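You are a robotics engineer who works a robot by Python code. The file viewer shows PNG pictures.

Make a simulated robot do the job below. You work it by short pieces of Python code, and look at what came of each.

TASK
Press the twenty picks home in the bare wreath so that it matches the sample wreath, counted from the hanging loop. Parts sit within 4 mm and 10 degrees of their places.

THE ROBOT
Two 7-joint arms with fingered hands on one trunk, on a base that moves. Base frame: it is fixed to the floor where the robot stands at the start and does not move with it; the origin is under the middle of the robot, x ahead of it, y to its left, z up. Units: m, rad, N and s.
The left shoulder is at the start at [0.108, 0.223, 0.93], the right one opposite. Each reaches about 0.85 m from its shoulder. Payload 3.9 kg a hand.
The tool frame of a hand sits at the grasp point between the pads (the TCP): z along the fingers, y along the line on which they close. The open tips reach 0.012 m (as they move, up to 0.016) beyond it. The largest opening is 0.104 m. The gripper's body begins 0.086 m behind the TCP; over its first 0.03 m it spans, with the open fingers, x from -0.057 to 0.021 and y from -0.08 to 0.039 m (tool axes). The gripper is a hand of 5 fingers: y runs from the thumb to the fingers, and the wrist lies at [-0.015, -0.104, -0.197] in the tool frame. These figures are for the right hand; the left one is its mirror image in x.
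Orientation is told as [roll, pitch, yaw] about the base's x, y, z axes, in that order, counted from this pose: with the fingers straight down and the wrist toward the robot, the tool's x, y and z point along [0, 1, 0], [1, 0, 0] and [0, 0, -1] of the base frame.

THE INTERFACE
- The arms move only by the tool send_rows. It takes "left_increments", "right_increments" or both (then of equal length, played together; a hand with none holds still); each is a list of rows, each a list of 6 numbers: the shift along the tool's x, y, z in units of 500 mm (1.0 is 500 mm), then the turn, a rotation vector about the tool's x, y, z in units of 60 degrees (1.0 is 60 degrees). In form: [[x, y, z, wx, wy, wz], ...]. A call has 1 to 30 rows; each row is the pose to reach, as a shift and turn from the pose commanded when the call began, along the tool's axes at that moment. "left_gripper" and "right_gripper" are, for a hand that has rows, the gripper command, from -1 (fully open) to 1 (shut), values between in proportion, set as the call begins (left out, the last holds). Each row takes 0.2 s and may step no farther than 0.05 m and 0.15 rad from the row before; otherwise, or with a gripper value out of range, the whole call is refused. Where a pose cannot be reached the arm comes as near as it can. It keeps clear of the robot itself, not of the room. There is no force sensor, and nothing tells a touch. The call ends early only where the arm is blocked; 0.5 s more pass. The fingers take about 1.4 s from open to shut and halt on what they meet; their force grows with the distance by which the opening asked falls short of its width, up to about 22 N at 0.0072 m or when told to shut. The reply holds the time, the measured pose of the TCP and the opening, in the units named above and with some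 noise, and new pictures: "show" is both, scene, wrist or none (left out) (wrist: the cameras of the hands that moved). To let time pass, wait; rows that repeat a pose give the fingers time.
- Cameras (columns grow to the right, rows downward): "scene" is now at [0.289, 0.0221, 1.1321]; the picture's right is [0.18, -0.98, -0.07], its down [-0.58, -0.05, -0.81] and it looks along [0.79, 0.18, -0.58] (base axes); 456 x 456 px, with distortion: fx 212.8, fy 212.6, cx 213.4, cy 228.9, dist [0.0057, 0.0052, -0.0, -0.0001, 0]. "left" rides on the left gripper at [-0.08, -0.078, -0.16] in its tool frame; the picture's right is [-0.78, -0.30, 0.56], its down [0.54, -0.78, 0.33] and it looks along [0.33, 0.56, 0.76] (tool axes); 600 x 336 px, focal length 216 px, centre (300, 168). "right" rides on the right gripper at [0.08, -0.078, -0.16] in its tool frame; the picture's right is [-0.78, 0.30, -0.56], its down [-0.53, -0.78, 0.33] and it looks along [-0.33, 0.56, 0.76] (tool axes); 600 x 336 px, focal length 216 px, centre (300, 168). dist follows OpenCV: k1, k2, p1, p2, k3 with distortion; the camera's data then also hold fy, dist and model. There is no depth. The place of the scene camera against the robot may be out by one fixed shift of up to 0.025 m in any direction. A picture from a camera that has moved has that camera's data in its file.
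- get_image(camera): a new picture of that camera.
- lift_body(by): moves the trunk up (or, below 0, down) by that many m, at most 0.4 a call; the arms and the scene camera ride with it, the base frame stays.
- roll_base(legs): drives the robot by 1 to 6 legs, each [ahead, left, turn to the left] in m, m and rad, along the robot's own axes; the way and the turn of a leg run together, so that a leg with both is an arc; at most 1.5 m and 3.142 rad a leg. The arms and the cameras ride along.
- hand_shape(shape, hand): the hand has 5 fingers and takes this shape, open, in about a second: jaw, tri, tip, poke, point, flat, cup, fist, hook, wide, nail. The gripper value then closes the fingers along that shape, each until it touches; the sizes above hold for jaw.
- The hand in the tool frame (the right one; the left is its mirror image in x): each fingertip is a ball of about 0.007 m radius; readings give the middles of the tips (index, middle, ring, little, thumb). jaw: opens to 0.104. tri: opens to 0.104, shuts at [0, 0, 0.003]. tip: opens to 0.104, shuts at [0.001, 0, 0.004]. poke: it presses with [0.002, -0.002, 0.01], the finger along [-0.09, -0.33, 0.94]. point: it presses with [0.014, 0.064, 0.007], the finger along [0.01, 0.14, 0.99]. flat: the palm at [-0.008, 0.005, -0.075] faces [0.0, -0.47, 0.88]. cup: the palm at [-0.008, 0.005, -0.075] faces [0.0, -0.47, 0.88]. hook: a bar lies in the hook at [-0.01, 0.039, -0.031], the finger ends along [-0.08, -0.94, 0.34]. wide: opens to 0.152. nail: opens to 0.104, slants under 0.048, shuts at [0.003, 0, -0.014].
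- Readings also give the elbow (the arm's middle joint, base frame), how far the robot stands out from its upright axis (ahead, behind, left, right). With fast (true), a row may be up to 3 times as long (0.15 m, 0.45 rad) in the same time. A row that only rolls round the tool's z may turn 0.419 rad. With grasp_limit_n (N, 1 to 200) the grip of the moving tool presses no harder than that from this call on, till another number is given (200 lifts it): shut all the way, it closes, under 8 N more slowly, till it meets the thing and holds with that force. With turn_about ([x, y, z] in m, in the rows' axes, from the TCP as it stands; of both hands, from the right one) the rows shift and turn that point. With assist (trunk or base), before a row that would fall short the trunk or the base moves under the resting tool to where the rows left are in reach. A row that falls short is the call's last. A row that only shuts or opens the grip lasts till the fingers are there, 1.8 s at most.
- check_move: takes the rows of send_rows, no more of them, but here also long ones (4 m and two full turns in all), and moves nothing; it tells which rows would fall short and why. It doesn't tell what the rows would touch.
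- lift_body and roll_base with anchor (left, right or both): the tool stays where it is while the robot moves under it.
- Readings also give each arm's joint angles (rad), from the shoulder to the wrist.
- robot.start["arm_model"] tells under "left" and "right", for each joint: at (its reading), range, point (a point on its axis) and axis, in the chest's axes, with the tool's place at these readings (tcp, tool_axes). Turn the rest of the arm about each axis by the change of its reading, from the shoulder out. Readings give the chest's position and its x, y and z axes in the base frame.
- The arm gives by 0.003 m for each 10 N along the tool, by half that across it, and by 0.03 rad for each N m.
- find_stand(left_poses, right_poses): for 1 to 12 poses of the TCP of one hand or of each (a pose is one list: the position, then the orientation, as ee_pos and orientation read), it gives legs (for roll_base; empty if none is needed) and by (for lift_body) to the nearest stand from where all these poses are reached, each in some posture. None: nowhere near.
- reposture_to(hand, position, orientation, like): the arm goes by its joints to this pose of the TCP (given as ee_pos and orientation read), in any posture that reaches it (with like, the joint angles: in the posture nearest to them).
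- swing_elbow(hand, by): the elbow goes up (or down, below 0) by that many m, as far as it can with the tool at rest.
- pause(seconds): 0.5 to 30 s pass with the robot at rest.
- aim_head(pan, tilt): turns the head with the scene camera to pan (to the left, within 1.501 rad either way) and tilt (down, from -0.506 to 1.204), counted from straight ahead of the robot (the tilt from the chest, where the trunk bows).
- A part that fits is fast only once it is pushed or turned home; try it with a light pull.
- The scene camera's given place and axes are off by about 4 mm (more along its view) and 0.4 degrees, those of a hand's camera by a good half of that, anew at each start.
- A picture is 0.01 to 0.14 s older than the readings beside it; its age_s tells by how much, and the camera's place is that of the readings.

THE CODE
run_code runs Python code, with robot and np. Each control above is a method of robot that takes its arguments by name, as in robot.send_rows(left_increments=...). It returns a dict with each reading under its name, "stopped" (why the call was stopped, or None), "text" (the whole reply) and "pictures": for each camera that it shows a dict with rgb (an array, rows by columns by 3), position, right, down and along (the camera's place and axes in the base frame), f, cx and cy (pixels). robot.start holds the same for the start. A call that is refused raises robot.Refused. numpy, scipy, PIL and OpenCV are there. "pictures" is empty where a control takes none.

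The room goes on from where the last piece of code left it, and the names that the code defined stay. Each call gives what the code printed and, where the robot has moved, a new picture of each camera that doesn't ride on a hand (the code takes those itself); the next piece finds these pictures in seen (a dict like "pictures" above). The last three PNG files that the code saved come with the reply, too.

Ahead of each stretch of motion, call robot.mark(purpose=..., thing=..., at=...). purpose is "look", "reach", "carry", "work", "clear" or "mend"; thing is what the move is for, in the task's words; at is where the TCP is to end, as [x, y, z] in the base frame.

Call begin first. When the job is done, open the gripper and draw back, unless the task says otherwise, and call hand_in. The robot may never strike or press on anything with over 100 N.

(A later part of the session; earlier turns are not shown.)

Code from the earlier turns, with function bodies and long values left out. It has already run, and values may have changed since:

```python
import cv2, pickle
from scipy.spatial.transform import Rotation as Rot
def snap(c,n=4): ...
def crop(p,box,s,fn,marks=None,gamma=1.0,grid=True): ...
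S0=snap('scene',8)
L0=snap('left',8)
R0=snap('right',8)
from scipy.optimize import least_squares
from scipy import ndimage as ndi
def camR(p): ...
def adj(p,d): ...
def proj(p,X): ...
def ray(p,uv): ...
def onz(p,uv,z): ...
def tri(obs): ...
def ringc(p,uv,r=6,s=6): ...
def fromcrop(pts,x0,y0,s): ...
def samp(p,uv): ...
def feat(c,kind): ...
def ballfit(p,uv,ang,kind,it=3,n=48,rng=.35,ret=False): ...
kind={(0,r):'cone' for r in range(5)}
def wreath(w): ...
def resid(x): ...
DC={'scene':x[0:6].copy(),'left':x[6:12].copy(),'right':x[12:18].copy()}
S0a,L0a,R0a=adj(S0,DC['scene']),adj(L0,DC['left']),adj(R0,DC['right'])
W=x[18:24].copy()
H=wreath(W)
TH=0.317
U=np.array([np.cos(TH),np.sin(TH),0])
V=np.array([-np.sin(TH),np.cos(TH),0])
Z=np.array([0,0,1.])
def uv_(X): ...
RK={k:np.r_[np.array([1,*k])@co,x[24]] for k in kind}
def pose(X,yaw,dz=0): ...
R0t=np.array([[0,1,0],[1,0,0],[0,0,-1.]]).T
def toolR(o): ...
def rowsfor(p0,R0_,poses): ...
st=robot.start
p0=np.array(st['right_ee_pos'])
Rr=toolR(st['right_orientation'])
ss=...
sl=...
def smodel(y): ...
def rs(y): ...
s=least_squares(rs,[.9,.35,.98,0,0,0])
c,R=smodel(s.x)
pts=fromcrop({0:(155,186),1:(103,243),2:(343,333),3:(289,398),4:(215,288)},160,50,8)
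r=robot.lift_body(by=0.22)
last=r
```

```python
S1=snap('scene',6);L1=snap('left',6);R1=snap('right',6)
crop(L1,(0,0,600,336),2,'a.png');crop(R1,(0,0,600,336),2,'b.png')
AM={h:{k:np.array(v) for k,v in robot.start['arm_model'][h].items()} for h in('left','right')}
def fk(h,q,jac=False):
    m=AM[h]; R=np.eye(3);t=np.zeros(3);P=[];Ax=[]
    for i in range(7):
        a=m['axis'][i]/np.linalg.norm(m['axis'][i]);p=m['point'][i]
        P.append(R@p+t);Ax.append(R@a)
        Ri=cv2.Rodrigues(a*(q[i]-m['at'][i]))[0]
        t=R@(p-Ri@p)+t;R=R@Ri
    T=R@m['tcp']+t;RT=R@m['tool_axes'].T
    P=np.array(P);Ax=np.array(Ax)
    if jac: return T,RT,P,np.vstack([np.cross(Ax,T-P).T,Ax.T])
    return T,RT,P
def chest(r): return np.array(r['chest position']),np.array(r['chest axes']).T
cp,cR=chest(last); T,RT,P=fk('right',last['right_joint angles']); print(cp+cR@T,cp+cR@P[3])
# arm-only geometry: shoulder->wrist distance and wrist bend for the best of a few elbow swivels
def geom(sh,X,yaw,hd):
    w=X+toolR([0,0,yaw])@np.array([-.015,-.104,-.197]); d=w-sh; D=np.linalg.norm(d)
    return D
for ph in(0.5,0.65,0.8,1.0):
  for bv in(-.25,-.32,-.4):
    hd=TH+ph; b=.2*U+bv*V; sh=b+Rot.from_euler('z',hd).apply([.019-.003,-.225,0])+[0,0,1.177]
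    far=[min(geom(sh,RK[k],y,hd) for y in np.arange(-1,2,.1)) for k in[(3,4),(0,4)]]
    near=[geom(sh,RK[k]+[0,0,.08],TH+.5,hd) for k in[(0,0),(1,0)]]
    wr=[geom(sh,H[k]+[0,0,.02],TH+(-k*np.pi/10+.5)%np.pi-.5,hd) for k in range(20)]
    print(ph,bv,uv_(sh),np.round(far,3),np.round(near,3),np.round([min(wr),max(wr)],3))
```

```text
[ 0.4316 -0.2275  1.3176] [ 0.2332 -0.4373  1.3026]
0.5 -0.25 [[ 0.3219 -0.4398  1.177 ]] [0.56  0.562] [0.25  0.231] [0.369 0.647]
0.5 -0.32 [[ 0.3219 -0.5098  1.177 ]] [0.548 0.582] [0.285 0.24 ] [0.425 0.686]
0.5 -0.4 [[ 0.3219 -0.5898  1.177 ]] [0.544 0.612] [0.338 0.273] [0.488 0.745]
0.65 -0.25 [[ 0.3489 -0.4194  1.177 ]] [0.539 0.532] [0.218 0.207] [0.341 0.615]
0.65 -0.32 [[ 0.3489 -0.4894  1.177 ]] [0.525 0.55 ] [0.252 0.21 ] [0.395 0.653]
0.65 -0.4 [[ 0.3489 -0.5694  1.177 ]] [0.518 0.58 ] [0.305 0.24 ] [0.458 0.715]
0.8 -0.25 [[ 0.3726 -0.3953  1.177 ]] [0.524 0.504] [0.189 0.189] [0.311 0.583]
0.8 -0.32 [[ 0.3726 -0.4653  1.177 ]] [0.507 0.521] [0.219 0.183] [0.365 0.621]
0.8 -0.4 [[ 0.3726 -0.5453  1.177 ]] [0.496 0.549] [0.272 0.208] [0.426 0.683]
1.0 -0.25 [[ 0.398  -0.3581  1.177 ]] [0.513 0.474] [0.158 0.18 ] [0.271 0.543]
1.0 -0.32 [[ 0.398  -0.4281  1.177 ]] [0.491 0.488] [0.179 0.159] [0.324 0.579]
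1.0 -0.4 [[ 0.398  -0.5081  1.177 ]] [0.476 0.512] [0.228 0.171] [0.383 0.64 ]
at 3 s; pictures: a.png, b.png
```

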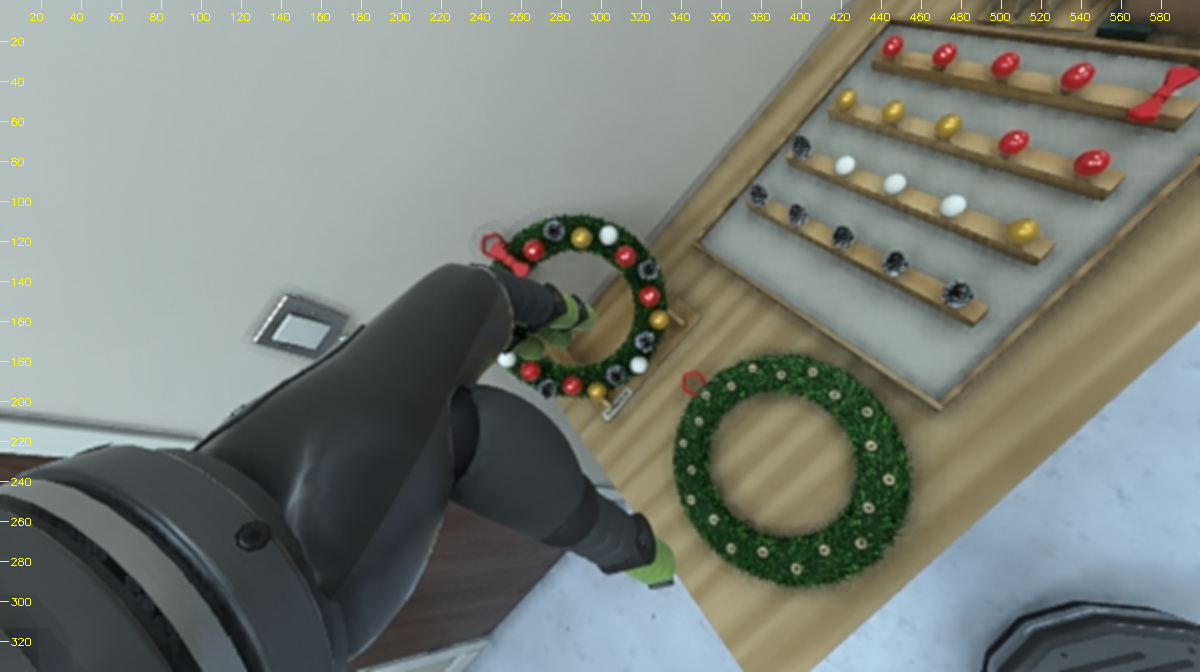

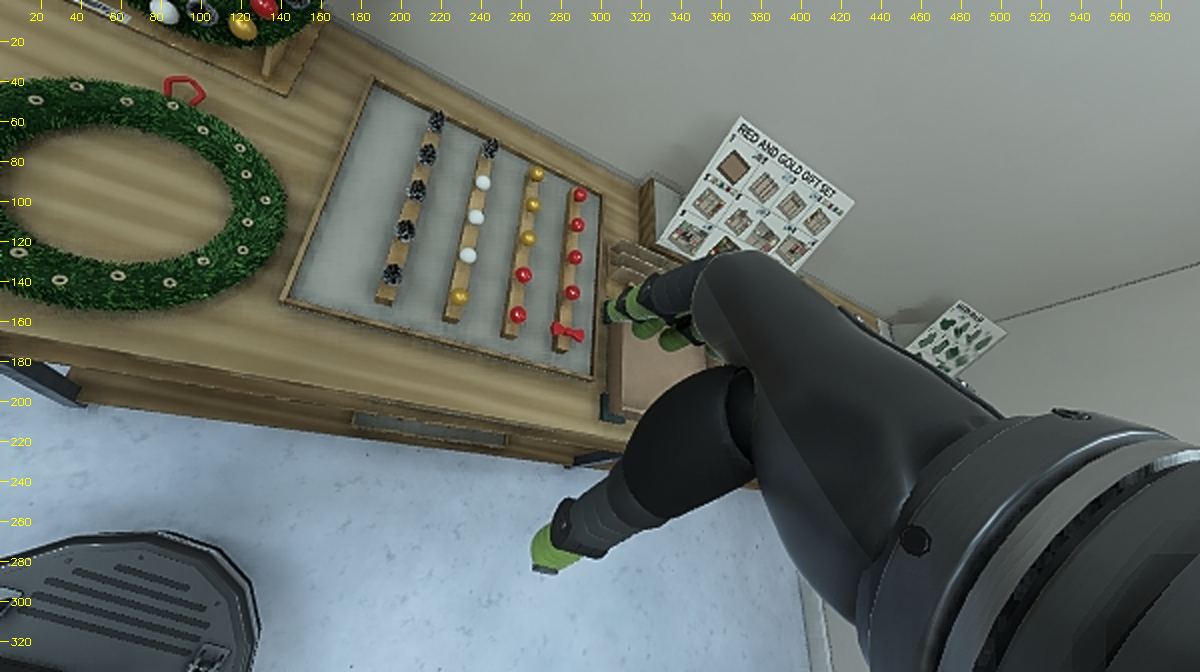

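```python
def ik(h,X,R,cp,cR,q0,qref=None,it=60,wn=.05):
    Xc=cR.T@(X-cp);Rc=cR.T@R;q=np.array(q0,float);lo,hi=AM[h]['range'].T;mid=(lo+hi)/2;hw=(hi-lo)/2
    for i in range(it):
        T,RT,P,J=fk(h,q,True); e=np.r_[Xc-T,cv2.Rodrigues(Rc@RT.T)[0].ravel()*.3]; J=J.copy();J[3:]*=.3
        Ji=J.T@np.linalg.inv(J@J.T+1e-4*np.eye(6)); s=(q-mid)/hw
        g=-s**5/hw*2 if qref is None else (qref-q)
        dq=Ji@e+(np.eye(7)-Ji@J)@g*(wn*4 if i<it-8 else 0)
        q=np.clip(q+dq*min(1,.4/np.abs(dq).max()),lo,hi)
    T,RT,P=fk(h,q); err=np.linalg.norm(np.r_[Xc-T,cv2.Rodrigues(Rc@RT.T)[0].ravel()*.3])
    return q,err,np.minimum(q-lo,hi-q),cp+P@cR.T
def standchest(bu,bv,ph):
    Rz=Rot.from_euler('z',TH+ph).as_matrix(); return bu*U+bv*V+Rz@(cp-[.003,.002,0]),Rz@cR
c2,R2=standchest(.195,-.19,.6)
q0=np.array([.8,.7,-.6,1.6,-1.5,1.2,-2.2])
for k in (0,3,6,10,12,15,18):
    for y in(-45,0,45,90,135):
        q,e,m,P=ik('right',H[k]+[0,0,.03],toolR([0,0,TH+np.radians(y)]),c2,R2,q0,it=40)
        print(k,y,q.round(2),round(e,3),m.min().round(2),m.argmin()+1,uv_(P[3])[0].round(2))
for k in((0,0),(3,0),(1,1),(0,4),(3,4)):
    for y in(-30,0,45,90):
        q,e,m,P=ik('right',RK[k]+[0,0,.03],toolR([0,0,TH+np.radians(y)]),c2,R2,q0,it=40)
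        print(k,y,q.round(2),round(e,3),m.min().round(2),m.argmin()+1,uv_(P[3])[0].round(2))
for z in (.2,.28): print(onz(adj(R1,DC['right']),[(0,281),(40,269),(80,266),(115,283),(130,316),(128,335)],z))
print(tri([(R0a,(72,267)),(adj(R1,DC['right']),(81,266))]))
```

```text
0 -45 [ 1.49  0.06 -1.85  0.75 -2.    1.63 -1.01] 0.0 0.38 6 [ 0.6  -0.18  1.13]
0 0 [ 1.49  0.38 -1.79  1.27 -2.27  1.31 -1.44] 0.0 0.59 5 [ 0.65 -0.28  1.14]
0 45 [ 1.37  0.59 -1.59  1.37 -2.19  0.88 -2.33] 0.0 0.67 5 [ 0.66 -0.35  1.11]
0 90 [ 1.23  0.49 -1.2   0.98 -1.57  0.99 -3.  ] 0.241 0.0 7 [ 0.64 -0.32  1.07]
0 135 [ 1.46 -0.01 -0.92  0.03 -1.57  1.52 -3.  ] 0.585 0.0 4 [ 0.59 -0.17  1.14]
3 -45 [ 1.63  0.41 -2.01  1.51 -1.9   1.67 -0.61] 0.0 0.34 6 [ 0.65 -0.29  1.18]
3 0 [ 1.45  0.69 -1.77  1.82 -2.4   1.48 -1.26] 0.0 0.46 5 [ 0.66 -0.38  1.13]
3 45 [ 1.15  0.91 -1.39  1.86 -2.39  1.04 -2.22] 0.0 0.47 5 [ 0.64 -0.46  1.08]
3 90 [ 1.19  0.91 -1.36  1.59 -1.59  0.85 -3.  ] 0.162 0.0 7 [ 0.64 -0.46  1.09]
3 135 [ 1.11  0.46 -0.87  0.91 -1.55  1.57 -3.  ] 0.485 0.0 7 [ 0.63 -0.32  1.05]
6 -45 [ 1.74  0.36 -2.15  1.91 -1.77  1.67 -0.2 ] 0.0 0.34 6 [ 0.65 -0.27  1.21]
6 0 [ 1.53  0.64 -1.96  2.19 -2.39  1.66 -0.88] 0.0 0.33 4 [ 0.66 -0.36  1.15]
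6 45 [ 0.98  0.96 -1.34  2.26 -2.61  1.28 -1.98] 0.0 0.25 4 [ 0.62 -0.48  1.06]
6 90 [ 1.32  1.08 -1.67  2.08 -1.93  0.69 -3.  ] 0.011 0.0 7 [ 0.63 -0.5   1.13]
6 135 [ 0.83  0.72 -0.82  1.68 -1.56  1.45 -3.  ] 0.359 0.0 7 [ 0.61 -0.43  1.01]
10 -45 [ 1.69 -0.1  -2.07  1.54 -1.56  1.71 -0.14] 0.0 0.3 6 [ 0.57 -0.14  1.19]
10 0 [ 1.68  0.05 -2.06  1.89 -2.05  1.61 -0.61] 0.0 0.4 6 [ 0.6  -0.18  1.19]
10 45 [ 1.41  0.4  -1.81  2.09 -2.55  1.42 -1.47] 0.0 0.32 5 [ 0.65 -0.29  1.11]
10 90 [ 1.3   0.61 -1.65  2.02 -2.26  0.9  -2.53] 0.0 0.47 7 [ 0.65 -0.36  1.09]
10 135 [ 1.13  0.49 -1.32  1.68 -1.58  1.12 -3.  ] 0.258 0.0 7 [ 0.63 -0.33  1.05]
12 -45 [ 1.56 -0.26 -1.97  1.08 -1.68  1.8  -0.42] 0.0 0.14 2 [ 0.54 -0.11  1.16]
12 0 [ 1.6  -0.06 -1.97  1.53 -2.07  1.58 -0.86] 0.0 0.34 2 [ 0.58 -0.15  1.17]
12 45 [ 1.46  0.23 -1.8   1.77 -2.44  1.28 -1.57] 0.0 0.42 5 [ 0.63 -0.23  1.12]
12 90 [ 1.43  0.39 -1.74  1.7  -2.09  0.77 -2.61] 0.0 0.39 7 [ 0.65 -0.28  1.12]
12 135 [ 1.16  0.22 -1.24  1.26 -1.57  1.2  -3.  ] 0.309 0.0 7 [ 0.61 -0.24  1.04]
15 -45 [ 1.39 -0.4  -1.77  0.18 -2.08  1.69 -1.05] 0.064 0.0 2 [ 0.49 -0.08  1.11]
15 0 [ 1.51 -0.04 -1.87  1.11 -2.16  1.44 -1.24] 0.0 0.36 2 [ 0.58 -0.16  1.14]
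15 45 [ 1.44  0.22 -1.73  1.37 -2.31  1.04 -1.92] 0.0 0.55 5 [ 0.63 -0.23  1.12]
15 90 [ 1.45  0.29 -1.73  1.2  -1.61  0.69 -3.  ] 0.059 0.0 7 [ 0.64 -0.25  1.13]
15 135 [ 1.31 -0.1  -1.    0.35 -1.57  1.36 -3.  ] 0.484 0.0 7 [ 0.57 -0.15  1.09]
18 -45 [ 1.43 -0.19 -1.73  0.43 -2.12  1.65 -1.09] 0.023 0.22 2 [ 0.55 -0.12  1.12]
18 0 [ 1.49  0.11 -1.81  0.98 -2.2   1.3  -1.47] 0.0 0.51 2 [ 0.61 -0.2   1.13]
18 45 [ 1.43  0.35 -1.67  1.17 -2.16  0.88 -2.26] 0.0 0.7 5 [ 0.64 -0.27  1.12]
18 90 [ 1.29  0.27 -1.28  0.78 -1.57  0.94 -3.  ] 0.23 0.0 7 [ 0.63 -0.25  1.08]
18 135 [ 1.43 -0.1  -0.93  0.19 -1.57  1.46 -3.  ] 0.531 0.0 7 [ 0.57 -0.15  1.13]
(0, 0) -30 [ 1.35  1.15 -1.75  2.44 -2.37  1.89 -0.72] 0.0 0.08 4 [ 0.62 -0.52  1.13]
(0, 0) 0 [ 0.67  1.35 -1.09  2.51 -2.67  1.6  -1.36] 0.009 0.0 4 [ 0.56 -0.59  1.11]
(0, 0) 45 [ 0.34  1.7  -0.85  2.44 -2.55  0.72 -2.05] 0.0 0.07 4 [ 0.52 -0.63  1.21]
(0, 0) 90 [ 0.47  1.63 -0.83  2.16 -1.36  0.64 -3.  ] 0.235 0.0 7 [ 0.53 -0.63  1.19]
(3, 0) -30 [ 1.01  2.24 -1.77  2.33 -2.67  0.83 -1.27] 0.0 0.19 4 [ 0.36 -0.68  1.28]
(3, 0) 0 [ 1.16  2.36 -1.87  2.21 -2.44  0.38 -2.06] 0.0 0.21 2 [ 0.31 -0.68  1.27]
(3, 0) 45 [ 2.18  2.5  -1.89  1.87 -1.53  1.28 -3.  ] 0.287 0.0 7 [ 0.28 -0.66  1.04]
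(3, 0) 90 [ 2.55  2.24 -2.07  1.48 -1.48  1.8  -3.  ] 0.495 0.0 7 [ 0.4  -0.65  1.02]
(1, 1) -30 [ 0.41  1.53 -0.76  2.29 -2.47  1.55 -1.15] 0.0 0.22 4 [ 0.54 -0.62  1.16]
(1, 1) 0 [ 0.37  1.78 -0.89  2.31 -2.57  0.97 -1.44] 0.0 0.21 4 [ 0.51 -0.64  1.23]
(1, 1) 45 [ 0.16  1.98 -0.86  2.12 -2.2   0.14 -2.38] 0.0 0.4 4 [ 0.51 -0.62  1.29]
(1, 1) 90 [ 0.84  1.63 -1.16  1.68 -0.91  0.9  -3.  ] 0.421 0.0 7 [ 0.52 -0.63  1.18]
(0, 4) -30 [ 1.39  0.92 -1.55  1.19 -2.3   1.31 -1.6 ] 0.0 0.57 5 [ 0.65 -0.45  1.13]
(0, 4) 0 [ 1.22  1.06 -1.31  1.29 -2.26  1.04 -2.14] 0.0 0.6 5 [ 0.63 -0.5   1.11]
(0, 4) 45 [ 1.14  1.06 -1.14  1.04 -1.58  0.86 -3.  ] 0.139 0.0 7 [ 0.62 -0.5   1.11]
(0, 4) 90 [ 1.45  0.6  -0.75  0.03 -1.66  1.45 -3.  ] 0.536 0.0 4 [ 0.66 -0.35  1.15]
(3, 4) -30 [ 0.61  1.36 -0.65  1.08 -2.21  0.99 -2.19] 0.0 0.65 5 [ 0.56 -0.6   1.12]
(3, 4) 0 [ 0.51  1.42 -0.62  0.98 -1.69  0.74 -3.  ] 0.001 0.0 7 [ 0.55 -0.61  1.13]
(3, 4) 45 [ 1.27  1.08 -0.42  0.04 -1.8   1.26 -3.  ] 0.464 0.0 7 [ 0.63 -0.51  1.14]
(3, 4) 90 [ 1.48  1.04 -0.51  0.06 -1.86  1.67 -3.  ] 0.636 0.0 7 [ 0.64 -0.5   1.17]
[[ 0.1502  0.2057  0.2   ]
 [ 0.2141  0.1401  0.2   ]
 [ 0.2612  0.0425  0.2   ]
 [ 0.2454 -0.1008  0.2   ]
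 [ 0.1585 -0.2224  0.2   ]
 [ 0.1008 -0.2553  0.2   ]]
[[ 0.1631  0.1835  0.28  ]
 [ 0.223   0.122   0.28  ]
 [ 0.2671  0.0306  0.28  ]
 [ 0.2523 -0.1037  0.28  ]
 [ 0.1708 -0.2177  0.28  ]
 [ 0.1168 -0.2485  0.28  ]]
[ 0.2009  0.1678 -0.6657]
at 3 s; pictures: none, as the robot has not moved
```

```python
qf=np.array([1.2,.8,-1.4,1.7,.9,-1.0,1.0])
tests=[(H[1],0),(H[11],0),(H[13],110),(H[3],110),(H[0],90),(H[18],36),(H[16],72),(H[14],100),(H[10],0),(H[8],36),(RK[(0,0)],70),(RK[(1,0)],50),(RK[(2,0)],20),(RK[(3,0)],0),(RK[(0,4)],20),(RK[(3,4)],-10),(RK[(3,4)],10),(RK[(2,4)],10)]
for bu,bv,ph in[(.195,-.19,.6),(.19,-.18,.5),(.19,-.22,.55),(.18,-.2,.6)]:
    c2,R2=standchest(bu,bv,ph); out=[]
    for X,y in tests:
        q,e,m,P=ik('right',X+[0,0,.015],toolR([0,0,TH+np.radians(y)]),c2,R2,qf,it=40); out.append(f"{m.min():.2f}j{m.argmin()+1}"+('!' if e>.002 else ''))
    print(bu,bv,ph,' '.join(out))
```

```text
0.195 -0.19 0.6 0.53j6 0.23j6 0.73j2 0.98j6 0.92j2 0.70j2 0.65j2 0.65j2 0.21j6 0.25j4 0.23j4 0.19j4 0.19j4 0.29j2 1.19j6 0.99j4 0.83j4 1.10j4
0.19 -0.18 0.5 0.57j6 0.24j6 0.62j2 0.91j6 0.76j2 0.58j2 0.52j2 0.54j2 0.21j6 0.30j4 0.31j4 0.26j4 0.25j4 0.37j4 1.04j4 0.83j4 0.64j4 0.96j4
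0.19 -0.22 0.55 0.56j6 0.25j6 0.56j2 0.93j6 0.71j2 0.51j2 0.44j2 0.46j2 0.22j6 0.38j4 0.28j4 0.19j4 0.16j4 0.26j4 1.08j4 0.99j4 0.85j4 1.07j4
code11:8: RuntimeWarning: divide by zero encountered in scalar divide
  q=np.clip(q+dq*min(1,.4/np.abs(dq).max()),lo,hi)
0.18 -0.2 0.6 0.56j6 0.25j6 0.70j2 0.94j6 0.85j4 0.66j2 0.60j2 0.61j2 0.22j6 0.31j4 0.28j4 0.22j4 0.21j4 0.33j4 1.09j4 0.91j4 0.75j4 1.03j4
at 3 s; pictures: none, as the robot has not moved
```

```python
b=.187*U-.19*V; hd=TH+.53
d=Rot.from_euler('z',-hd).apply(b-[.0032,.0038,0]); print(d)
robot.mark(purpose='reach',thing='picks in the rack',at=[0.70,0.05,1.316])
r=robot.roll_base(legs=[[0,0,float(hd+.003)],[float(d[0]),float(d[1]),0]]); print(r['text']); last=r
```

```text
[ 0.0603 -0.2586  0.    ]
time_s: 8.1
left_ee_pos: [0.4537, 0.4271, 1.3173]
left_orientation: [0.003, 0.003, 0.86]
left_grip_width: 0.1036
left_shape: jaw
left_fingertips: [[-0.006, 0.0578, 0.0032], [0.0112, 0.0592, 0.0038], [0.0283, 0.06, 0.0005], [0.0426, 0.0572, -0.0192], [-0.0008, -0.0585, 0.0016]]
left_joint angles: [1.878, 0.394, -0.756, 1.162, 0.941, -1.981, 0.487]
left_elbow: [0.1927, 0.3286, 1.2729]
right_ee_pos: [0.699, 0.0518, 1.3156]
right_orientation: [0.003, 0.003, 0.858]
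right_grip_width: 0.1038
right_shape: jaw
right_fingertips: [[0.0064, 0.0583, 0.0033], [-0.0109, 0.0592, 0.0042], [-0.0274, 0.0594, -0.0003], [-0.0427, 0.0572, -0.0193], [-0.0003, -0.0589, 0.0025]]
right_joint angles: [2.098, 0.768, -1.08, 1.649, -1.658, 1.96, -2.302]
right_elbow: [0.7264, -0.2346, 1.3013]
trunk travel left (down, up): [-0.293, 0.098]
robot x, y, heading: [0.2418, -0.1269, 0.857]
stands out: [0.635, 0.371, 0.414, 0.518]
chest position: [0.2322, -0.1427, 1.1772]
chest axes: [[0.6522, 0.7571, -0.0383], [-0.7576, 0.6527, 0.0014], [0.0261, 0.0281, 0.9993]]
head pan, tilt: [0.19, 0.271]
at 8 s; pictures: scene
```

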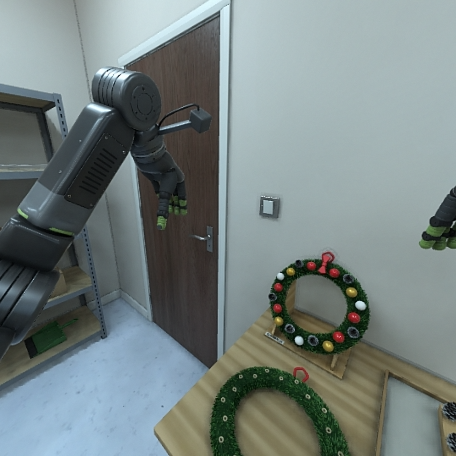

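```python
robot.mark(purpose='look',thing='bare wreath and picks',at=last['right_ee_pos'])
r=robot.aim_head(pan=-0.62,tilt=0.9)
robot.mark(purpose='reach',thing='picks in the rack',at=last['right_ee_pos'])
r=robot.hand_shape(shape='tri',hand='right'); print(r['text']); last=r
S2=snap('scene',6);L2=snap('left',6);R2_=snap('right',6)
def allmarks(p):
    P=np.vstack([H,np.array([RK[k] for k in kind])]); return [(*u,'') for u in proj(p,P)]
crop(S2,(0,0,456,456),3,'a.png',allmarks(adj(S2,DC['scene'])))
crop(R2_,(0,0,600,336),3,'b.png',allmarks(adj(R2_,DC['right'])))
crop(L2,(0,0,600,336),3,'c.png',allmarks(adj(L2,DC['left'])))
```

```text
time_s: 10.5
left_ee_pos: [0.4518, 0.4276, 1.318]
left_orientation: [0.001, 0.003, 0.86]
left_grip_width: 0.1036
left_shape: jaw
left_fingertips: [[-0.006, 0.0578, 0.0032], [0.0112, 0.0592, 0.0038], [0.0283, 0.06, 0.0005], [0.0426, 0.0572, -0.0192], [-0.0008, -0.0585, 0.0016]]
left_joint angles: [1.878, 0.394, -0.756, 1.162, 0.941, -1.981, 0.487]
left_elbow: [0.1927, 0.3286, 1.2729]
right_ee_pos: [0.6976, 0.0526, 1.3163]
right_orientation: [0.003, 0.003, 0.858]
right_grip_width: 0.102
right_shape: tri
right_fingertips: [[0.0078, 0.0577, 0.0027], [-0.0093, 0.0588, 0.0038], [-0.0252, -0.008, -0.0499], [-0.0357, -0.0092, -0.0557], [-0.0003, -0.0589, 0.0025]]
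right_joint angles: [2.098, 0.768, -1.08, 1.649, -1.658, 1.96, -2.304]
right_elbow: [0.7264, -0.2346, 1.3013]
trunk travel left (down, up): [-0.293, 0.098]
robot x, y, heading: [0.2417, -0.1269, 0.857]
stands out: [0.635, 0.371, 0.415, 0.517]
chest position: [0.2308, -0.1423, 1.1784]
chest axes: [[0.6521, 0.7572, -0.038], [-0.7577, 0.6526, 0.0004], [0.0251, 0.0285, 0.9993]]
head pan, tilt: [-0.618, 0.901]
at 10 s; pictures: scene, a.png, b.png, c.png
```

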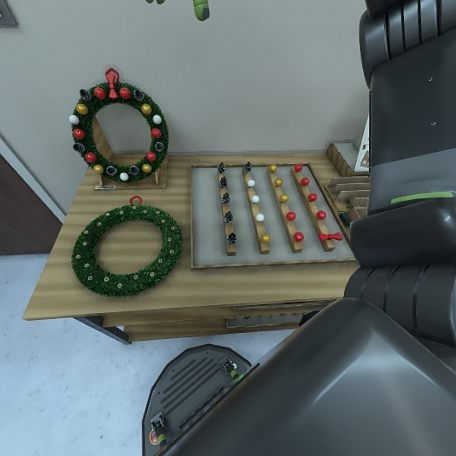

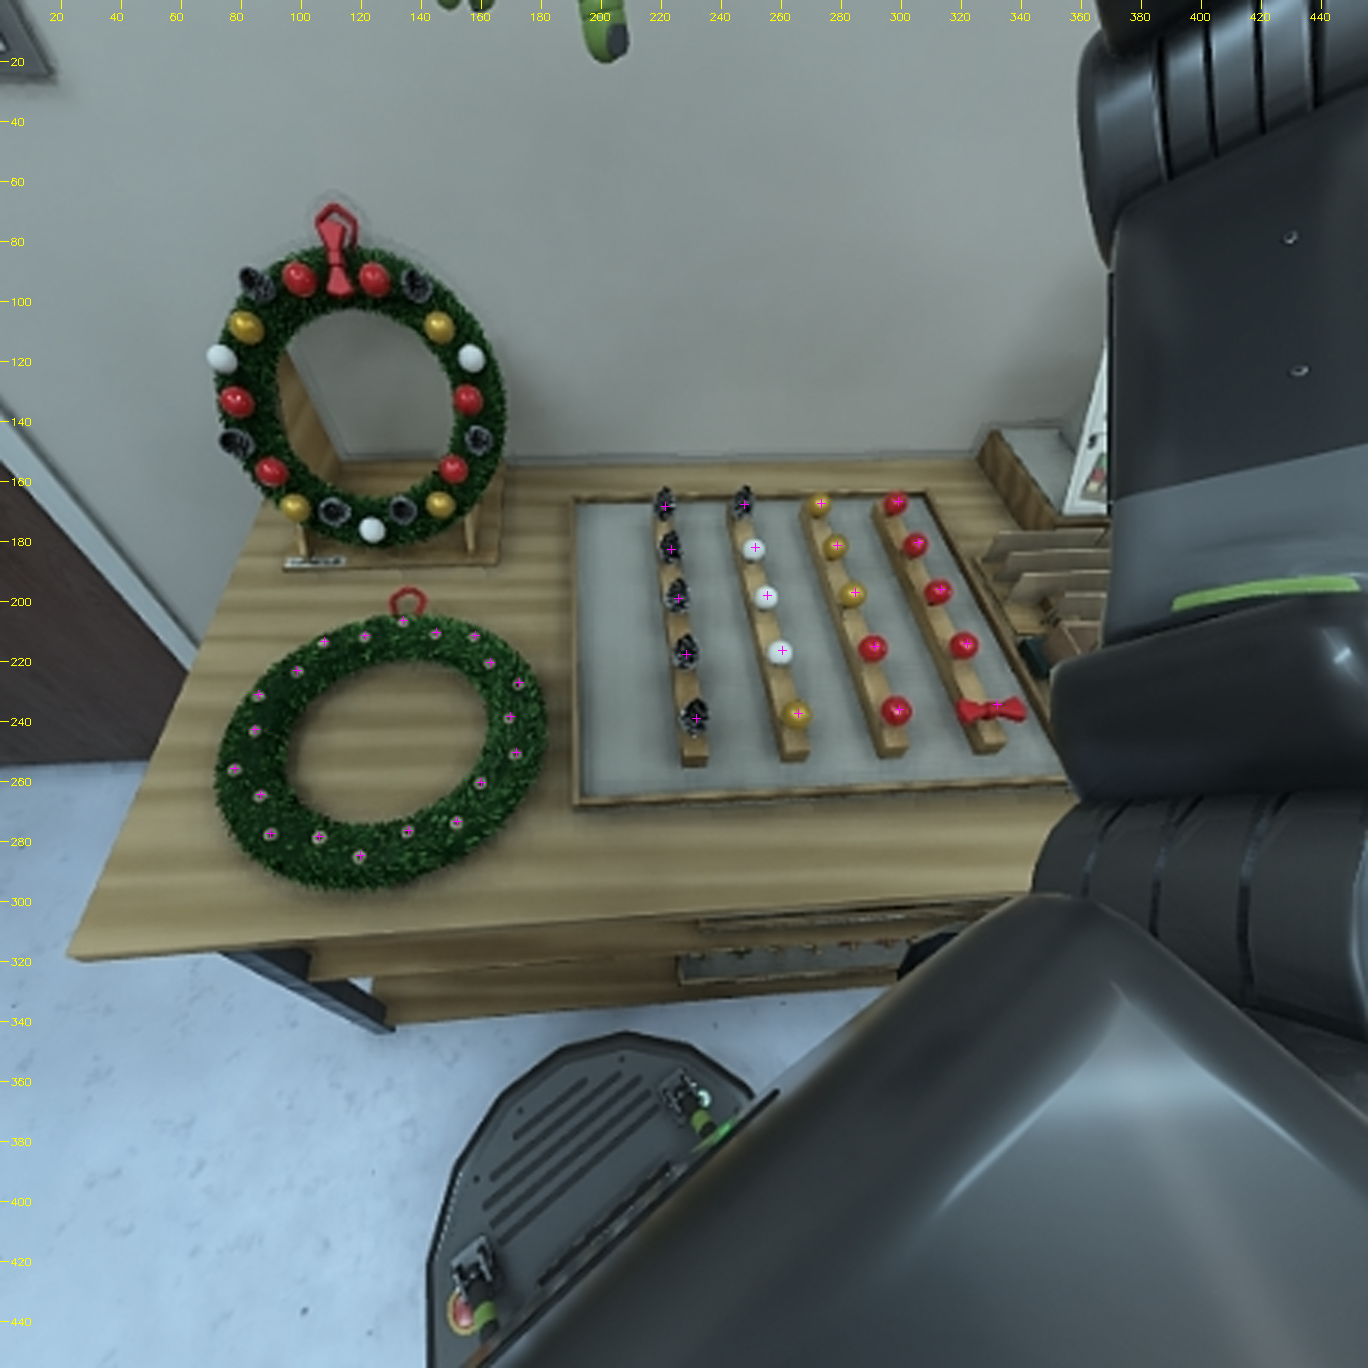

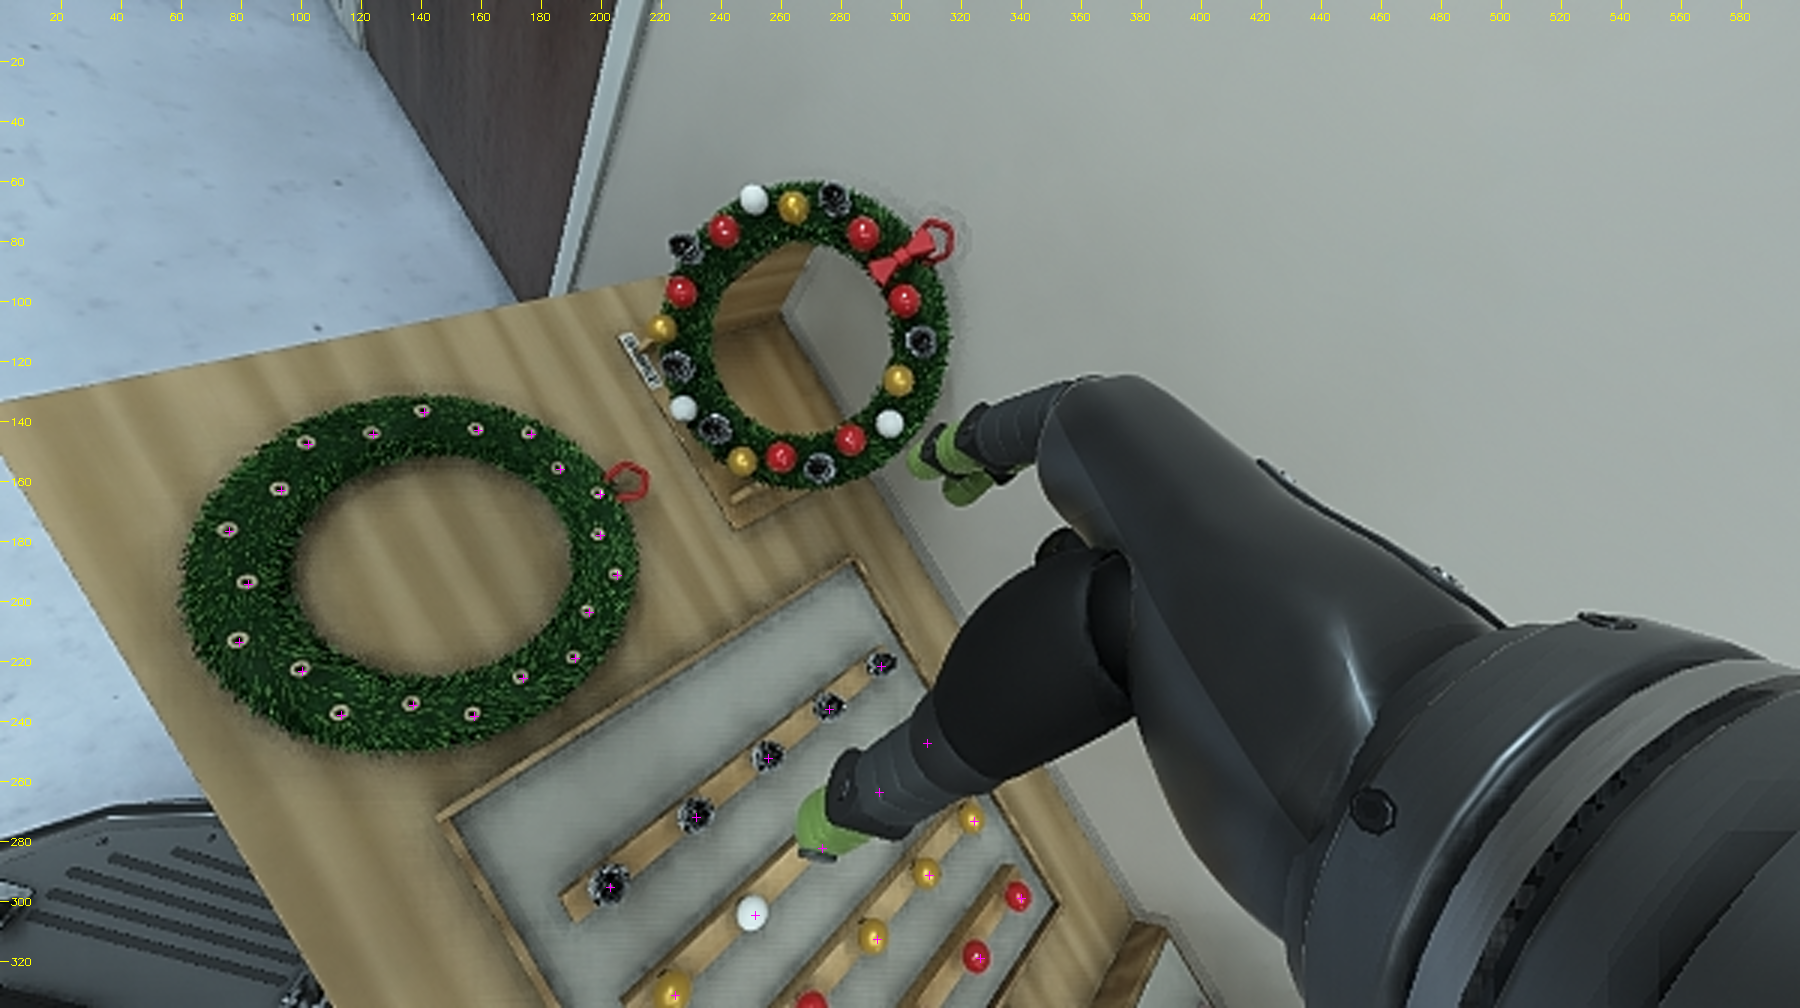

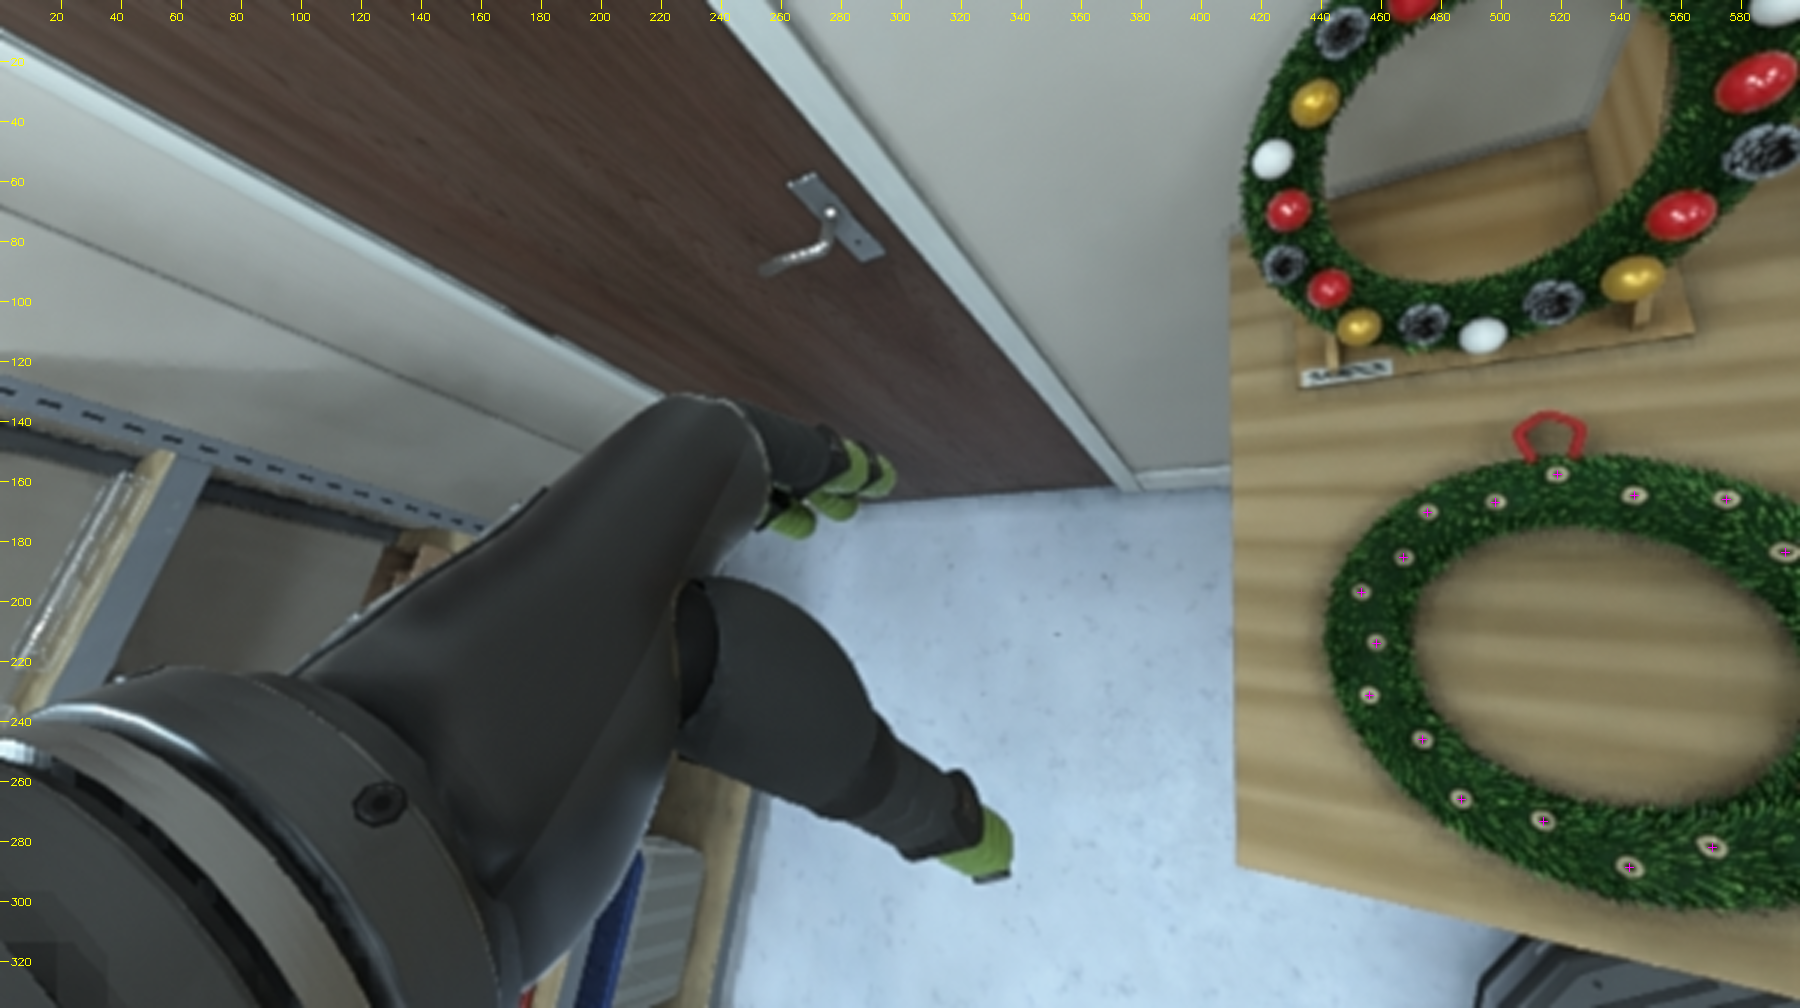

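```python
ps=[robot.get_image(camera='right') for i in range(5)]
print(ps[0]['text'])
for q in ps: p=q['pictures']['right']; print(p['position'],p['along'],p['right'])
def inimg(p,uv,m=8):
    Hh,Ww=p['rgb'].shape[:2]; return m<uv[0]<Ww-m and m<uv[1]<Hh-m
def ringfit(p,X,ro=.0062,search=2.5):
    "rectify onto the socket plane and match a ring template; returns pixel of centre, score"
    st=.00025; n=int(.014/st); g=np.arange(-n,n+1)*st
    GX,GY=np.meshgrid(g,g); Pp=np.stack([X[0]+GX.ravel(),X[1]+GY.ravel(),np.full(GX.size,X[2])],1)
    uv=proj(p,Pp).astype(np.float32); F=((p['rgb'][...,0]+p['rgb'][...,2])/2).astype(np.float32)
    I=cv2.remap(F,uv[:,0].reshape(GX.shape),uv[:,1].reshape(GX.shape),cv2.INTER_CUBIC,borderMode=cv2.BORDER_REPLICATE)
    m=int(.009/st); rr=np.hypot(GX,GY)[n-m:n+m+1,n-m:n+m+1]
    px=np.linalg.norm(X-p['position'])/p['f']
    T=ndi.gaussian_filter(((rr<ro)&(rr>.0025)).astype(np.float32),.55*px/st)
    C=cv2.matchTemplate(I,T,cv2.TM_CCOEFF_NORMED); j,i=np.unravel_index(C.argmax(),C.shape)
    if min(i,j)<1 or max(i,j)>C.shape[0]-2: return None,0,I
    di=.5*(C[j,i-1]-C[j,i+1])/(C[j,i-1]-2*C[j,i]+C[j,i+1]); dj=.5*(C[j-1,i]-C[j+1,i])/(C[j-1,i]-2*C[j,i]+C[j+1,i])
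    Y=X+np.array([(i+di-(n-m))*st,(j+dj-(n-m))*st,0])
    return proj(p,Y)[0],C[j,i],I
RAD={'red':.0138,'gold':.0142,'white':.0127}
def observe(p,holes=range(20),rack=None,minsc=.8):
    pa=adj(p,DC[p['name']]); oh={};ob={}
    for k in holes:
        if (H[k]-pa['position'])@pa['along']<.05: continue
        uv=proj(pa,H[k])[0]
        if inimg(p,uv):
            u,sc,_=ringfit(pa,H[k])
            if sc>minsc: oh[k]=u
    for k in (kind if rack is None else rack):
        if kind[k] in RAD and (RK[k]-pa['position'])@pa['along']>.05:
            uv=proj(pa,RK[k])[0]; D=np.linalg.norm(RK[k]-pa['position'])
            if inimg(p,uv,8+.014/D*p['f']):
                try:
                    u,a=ballfit(pa,uv,RAD[kind[k]]/D,kind[k])
                    if abs(np.sin(a)*D/RAD[kind[k]]-1)<.08 and np.linalg.norm(u-uv)<.006/D*p['f']+1: ob[k]=(u,a)
                except Exception as e: pass
    return dict(p=p,h=oh,b=ob)
OBS=[observe(p) for p in(S0,L0,R0,S1,L1,R1,S2,L2,R2_)]
for o in OBS: print(o['p']['name'],len(o['h']),len(o['b']))
def rackpos(y,k):
    u=np.array([np.cos(y[2]),np.sin(y[2]),0]);v=np.array([-u[1],u[0],0])
    return np.array([y[0],y[1],y[5]+RAD.get(kind[k],.0138)-.0138])+k[1]*y[3]*u-k[0]*y[4]*v
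RP=np.array([.686,-.0693,.317,.0806,.1016,.846])
def bundle(OBS,show=True):
    n=len(OBS)
    def res(x):
        Hh=wreath(x[18:24]); r=[]
        for i,o in enumerate(OBS):
            nm=o['p']['name']; j={'scene':0,'left':6,'right':12}[nm]; e=x[30+6*i:36+6*i]
            pa=adj(o['p'],x[j:j+6]+e)
            if o['h']: r.append(((proj(pa,Hh[list(o['h'])])-np.array(list(o['h'].values())))/.15).ravel())
            if o['b']: r.append(((proj(pa,np.array([rackpos(x[24:30],k) for k in o['b']]))-np.array([v[0] for v in o['b'].values()]))/.35).ravel())
            r.append(e/(np.array([.008]*3+[.004]*3) if nm=='scene' else np.array([.0004]*3+[.0008]*3)))
        r+=[x[0:3]/.015,x[3:6]/.007,x[6:9]/.002,x[9:12]/.004,x[12:15]/.002,x[15:18]/.004]
        return np.concatenate(r)
    x0=np.r_[DC['scene'],DC['left'],DC['right'],W,RP,np.zeros(6*n)]
    s=least_squares(res,x0,loss='soft_l1',x_scale=.001)
    if show: print(s.x[:30].reshape(5,6),'\n',s.x[30:].reshape(-1,6),np.sqrt(np.mean(s.fun**2)),'\n',np.sqrt(np.diag(np.linalg.inv(s.jac.T@s.jac)))[:30].reshape(5,6))
    return s.x
def take(x):
    global W,H,RP,RK
    DC.update(scene=x[0:6],left=x[6:12],right=x[12:18]); W=x[18:24].copy();H=wreath(W);RP=x[24:30].copy();RK={k:rackpos(RP,k) for k in kind}
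xb=bundle(OBS); take(xb)
```

```text
taken
[0.5853 0.0473 1.4752] [ 0.6139  0.2033 -0.7627] [ 0.7825 -0.2831  0.5545]
[0.5853 0.0473 1.4752] [ 0.6139  0.2033 -0.7627] [ 0.7825 -0.2831  0.5545]
[0.5853 0.0473 1.4752] [ 0.6139  0.2033 -0.7627] [ 0.7825 -0.2831  0.5545]
[0.5853 0.0473 1.4752] [ 0.6139  0.2033 -0.7627] [ 0.7825 -0.2831  0.5545]
[0.5853 0.0473 1.4752] [ 0.6139  0.2033 -0.7627] [ 0.7825 -0.2831  0.5545]
scene 18 12
left 18 4
right 7 13
scene 15 12
left 20 13
right 14 13
scene 20 13
left 14 0
right 20 8
[[-0.0145 -0.0043 -0.0012 -0.0035  0.0049 -0.008 ]
 [ 0.0011  0.     -0.0004 -0.0015  0.0002 -0.0034]
 [-0.0026  0.0009 -0.0031  0.     -0.0051  0.0012]
 [ 0.6094  0.2271  0.8273  0.3282  0.1352  0.1212]
 [ 0.6825 -0.0681  0.3169  0.0801  0.1005  0.8481]] 
 [[-0.0015  0.0008  0.0002 -0.0006  0.0008 -0.0007]
 [ 0.0004 -0.0001 -0.0001 -0.0001  0.001  -0.0008]
 [-0.0001  0.0002 -0.     -0.0002 -0.0004  0.    ]
 [-0.0005 -0.0023  0.0003 -0.0002 -0.0002 -0.    ]
 [-0.0003  0.     -0.0001  0.0003 -0.0001  0.0003]
 [-0.0001 -0.0008 -0.0001  0.0009  0.      0.0008]
 [-0.001   0.0003 -0.0008 -0.0003  0.0007 -0.0011]
 [-0.      0.0001  0.0002 -0.0003 -0.0007  0.0001]
 [ 0.0002  0.0003  0.     -0.0005  0.0002 -0.0008]] 0.5727172260261669 
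 [[0.0047 0.0048 0.0046 0.0025 0.0031 0.0028]
 [0.0014 0.0012 0.0016 0.0019 0.0016 0.0022]
 [0.0016 0.0013 0.0017 0.0018 0.0015 0.0022]
 [0.0011 0.0011 0.0023 0.0027 0.0003 0.0003]
 [0.0015 0.0015 0.003  0.0002 0.0003 0.0023]]
at 10 s; pictures: none, as the robot has not moved
```

```python
cp,cR=chest(last)
def Ry(y): return toolR([0,0,TH+np.radians(y)])
X=RK[(1,1)]+[0,0,.13]
q,e,m,P=ik('right',X,Ry(45),cp,cR,qf,it=80); print(q,e,m,uv_(P[3]))
qa=np.array(last['right_joint angles'])
for t in np.linspace(0,1,9):
    T,RT,P=fk('right',qa+(q-qa)*t); print(uv_(cp+cR@T)[0].round(2),uv_(cp+cR@P[3])[0].round(2),uv_(cp+cR@P[5])[0].round(2))
r=robot.check_move(right_increments=rowsfor(np.array(last['right_ee_pos']),toolR(last['right_orientation']),[(X,Ry(45))])); print(r['text'])
qfirst=q
```

```text
[ 1.1607  1.8293 -1.2174  2.1597  1.5318 -0.8031  0.1445] 1.942890293094024e-16 [1.8064 0.7363 1.3483 0.3535 1.3306 1.204  2.8574] [[ 0.4397 -0.6832  1.2114]]
[ 0.68 -0.17  1.32] [ 0.62 -0.45  1.3 ] [ 0.6  -0.24  1.51]
[ 0.62 -0.12  1.29] [ 0.62 -0.49  1.27] [ 0.64 -0.26  1.47]
[ 0.58 -0.11  1.31] [ 0.61 -0.52  1.23] [ 0.67 -0.29  1.41]
[ 0.59 -0.11  1.37] [ 0.6  -0.56  1.21] [ 0.69 -0.31  1.36]
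[ 0.67 -0.14  1.4 ] [ 0.57 -0.59  1.19] [ 0.69 -0.34  1.31]
[ 0.78 -0.18  1.35] [ 0.54 -0.62  1.18] [ 0.69 -0.37  1.27]
[ 0.84 -0.25  1.23] [ 0.51 -0.65  1.18] [ 0.68 -0.4   1.23]
[ 0.82 -0.32  1.08] [ 0.47 -0.67  1.19] [ 0.67 -0.43  1.2 ]
[ 0.71 -0.38  0.98] [ 0.44 -0.68  1.21] [ 0.64 -0.46  1.17]
every row is in reach
right fingertips at the last pose, as now bent (base frame): [[0.808, -0.085, 0.975], [0.824, -0.091, 0.974], [0.808, -0.158, 1.028], [0.817, -0.164, 1.034], [0.763, -0.193, 0.976]]
at 10 s; pictures: scene
```

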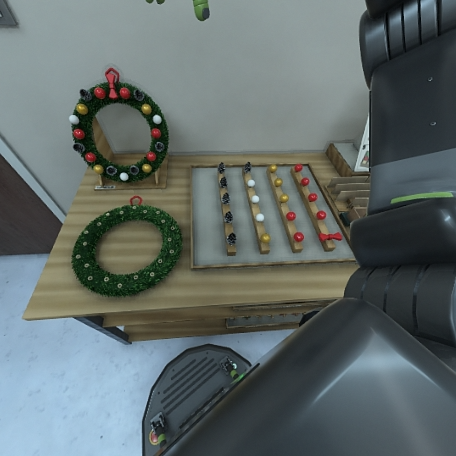

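```python
def fl(a): return [float(v) for v in a]
robot.mark(purpose='reach',thing='white ball pick',at=fl(RK[(1,1)]+[0,0,.003]))
r=robot.reposture_to(hand='right',position=fl(X),orientation=[0,0,float(TH+np.radians(45))],like=fl(qfirst)); print(r['text']); last=r
CMD=[X.copy(),Ry(45)]
R3=snap('right',4); S3=snap('scene',4)
o=observe(R3); OBS.append(o); print(len(o['h']),len(o['b']))
crop(R3,(0,0,600,336),3,'b.png',allmarks(adj(R3,DC['right'])))
print(X)
```

```text
time_s: 15.9
left_ee_pos: [0.4522, 0.4267, 1.3184]
left_orientation: [0.001, 0.003, 0.86]
left_grip_width: 0.1036
left_shape: jaw
left_fingertips: [[-0.006, 0.0578, 0.0032], [0.0112, 0.0592, 0.0038], [0.0283, 0.06, 0.0005], [0.0426, 0.0572, -0.0192], [-0.0008, -0.0585, 0.0016]]
left_joint angles: [1.883, 0.393, -0.757, 1.155, 0.939, -1.981, 0.483]
left_elbow: [0.1922, 0.3265, 1.2748]
right_ee_pos: [0.7897, -0.1387, 0.9763]
right_orientation: [0.003, 0.001, 1.103]
right_grip_width: 0.102
right_shape: tri
right_fingertips: [[0.0078, 0.0577, 0.0027], [-0.0093, 0.0588, 0.0038], [-0.0249, -0.0065, -0.0557], [-0.0367, -0.0081, -0.0616], [0.0004, -0.0608, 0.0026]]
right_joint angles: [1.105, 1.84, -1.166, 2.161, 1.55, -0.791, 0.138]
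right_elbow: [0.6293, -0.5113, 1.2165]
trunk travel left (down, up): [-0.293, 0.098]
robot x, y, heading: [0.2417, -0.1269, 0.857]
stands out: [0.634, 0.372, 0.413, 0.61]
chest position: [0.2314, -0.145, 1.1767]
chest axes: [[0.6521, 0.7572, -0.0381], [-0.7577, 0.6526, 0.0013], [0.0258, 0.028, 0.9993]]
head pan, tilt: [-0.618, 0.901]
9 9
[ 0.7899 -0.1386  0.977 ]
at 16 s; pictures: scene, b.png
```

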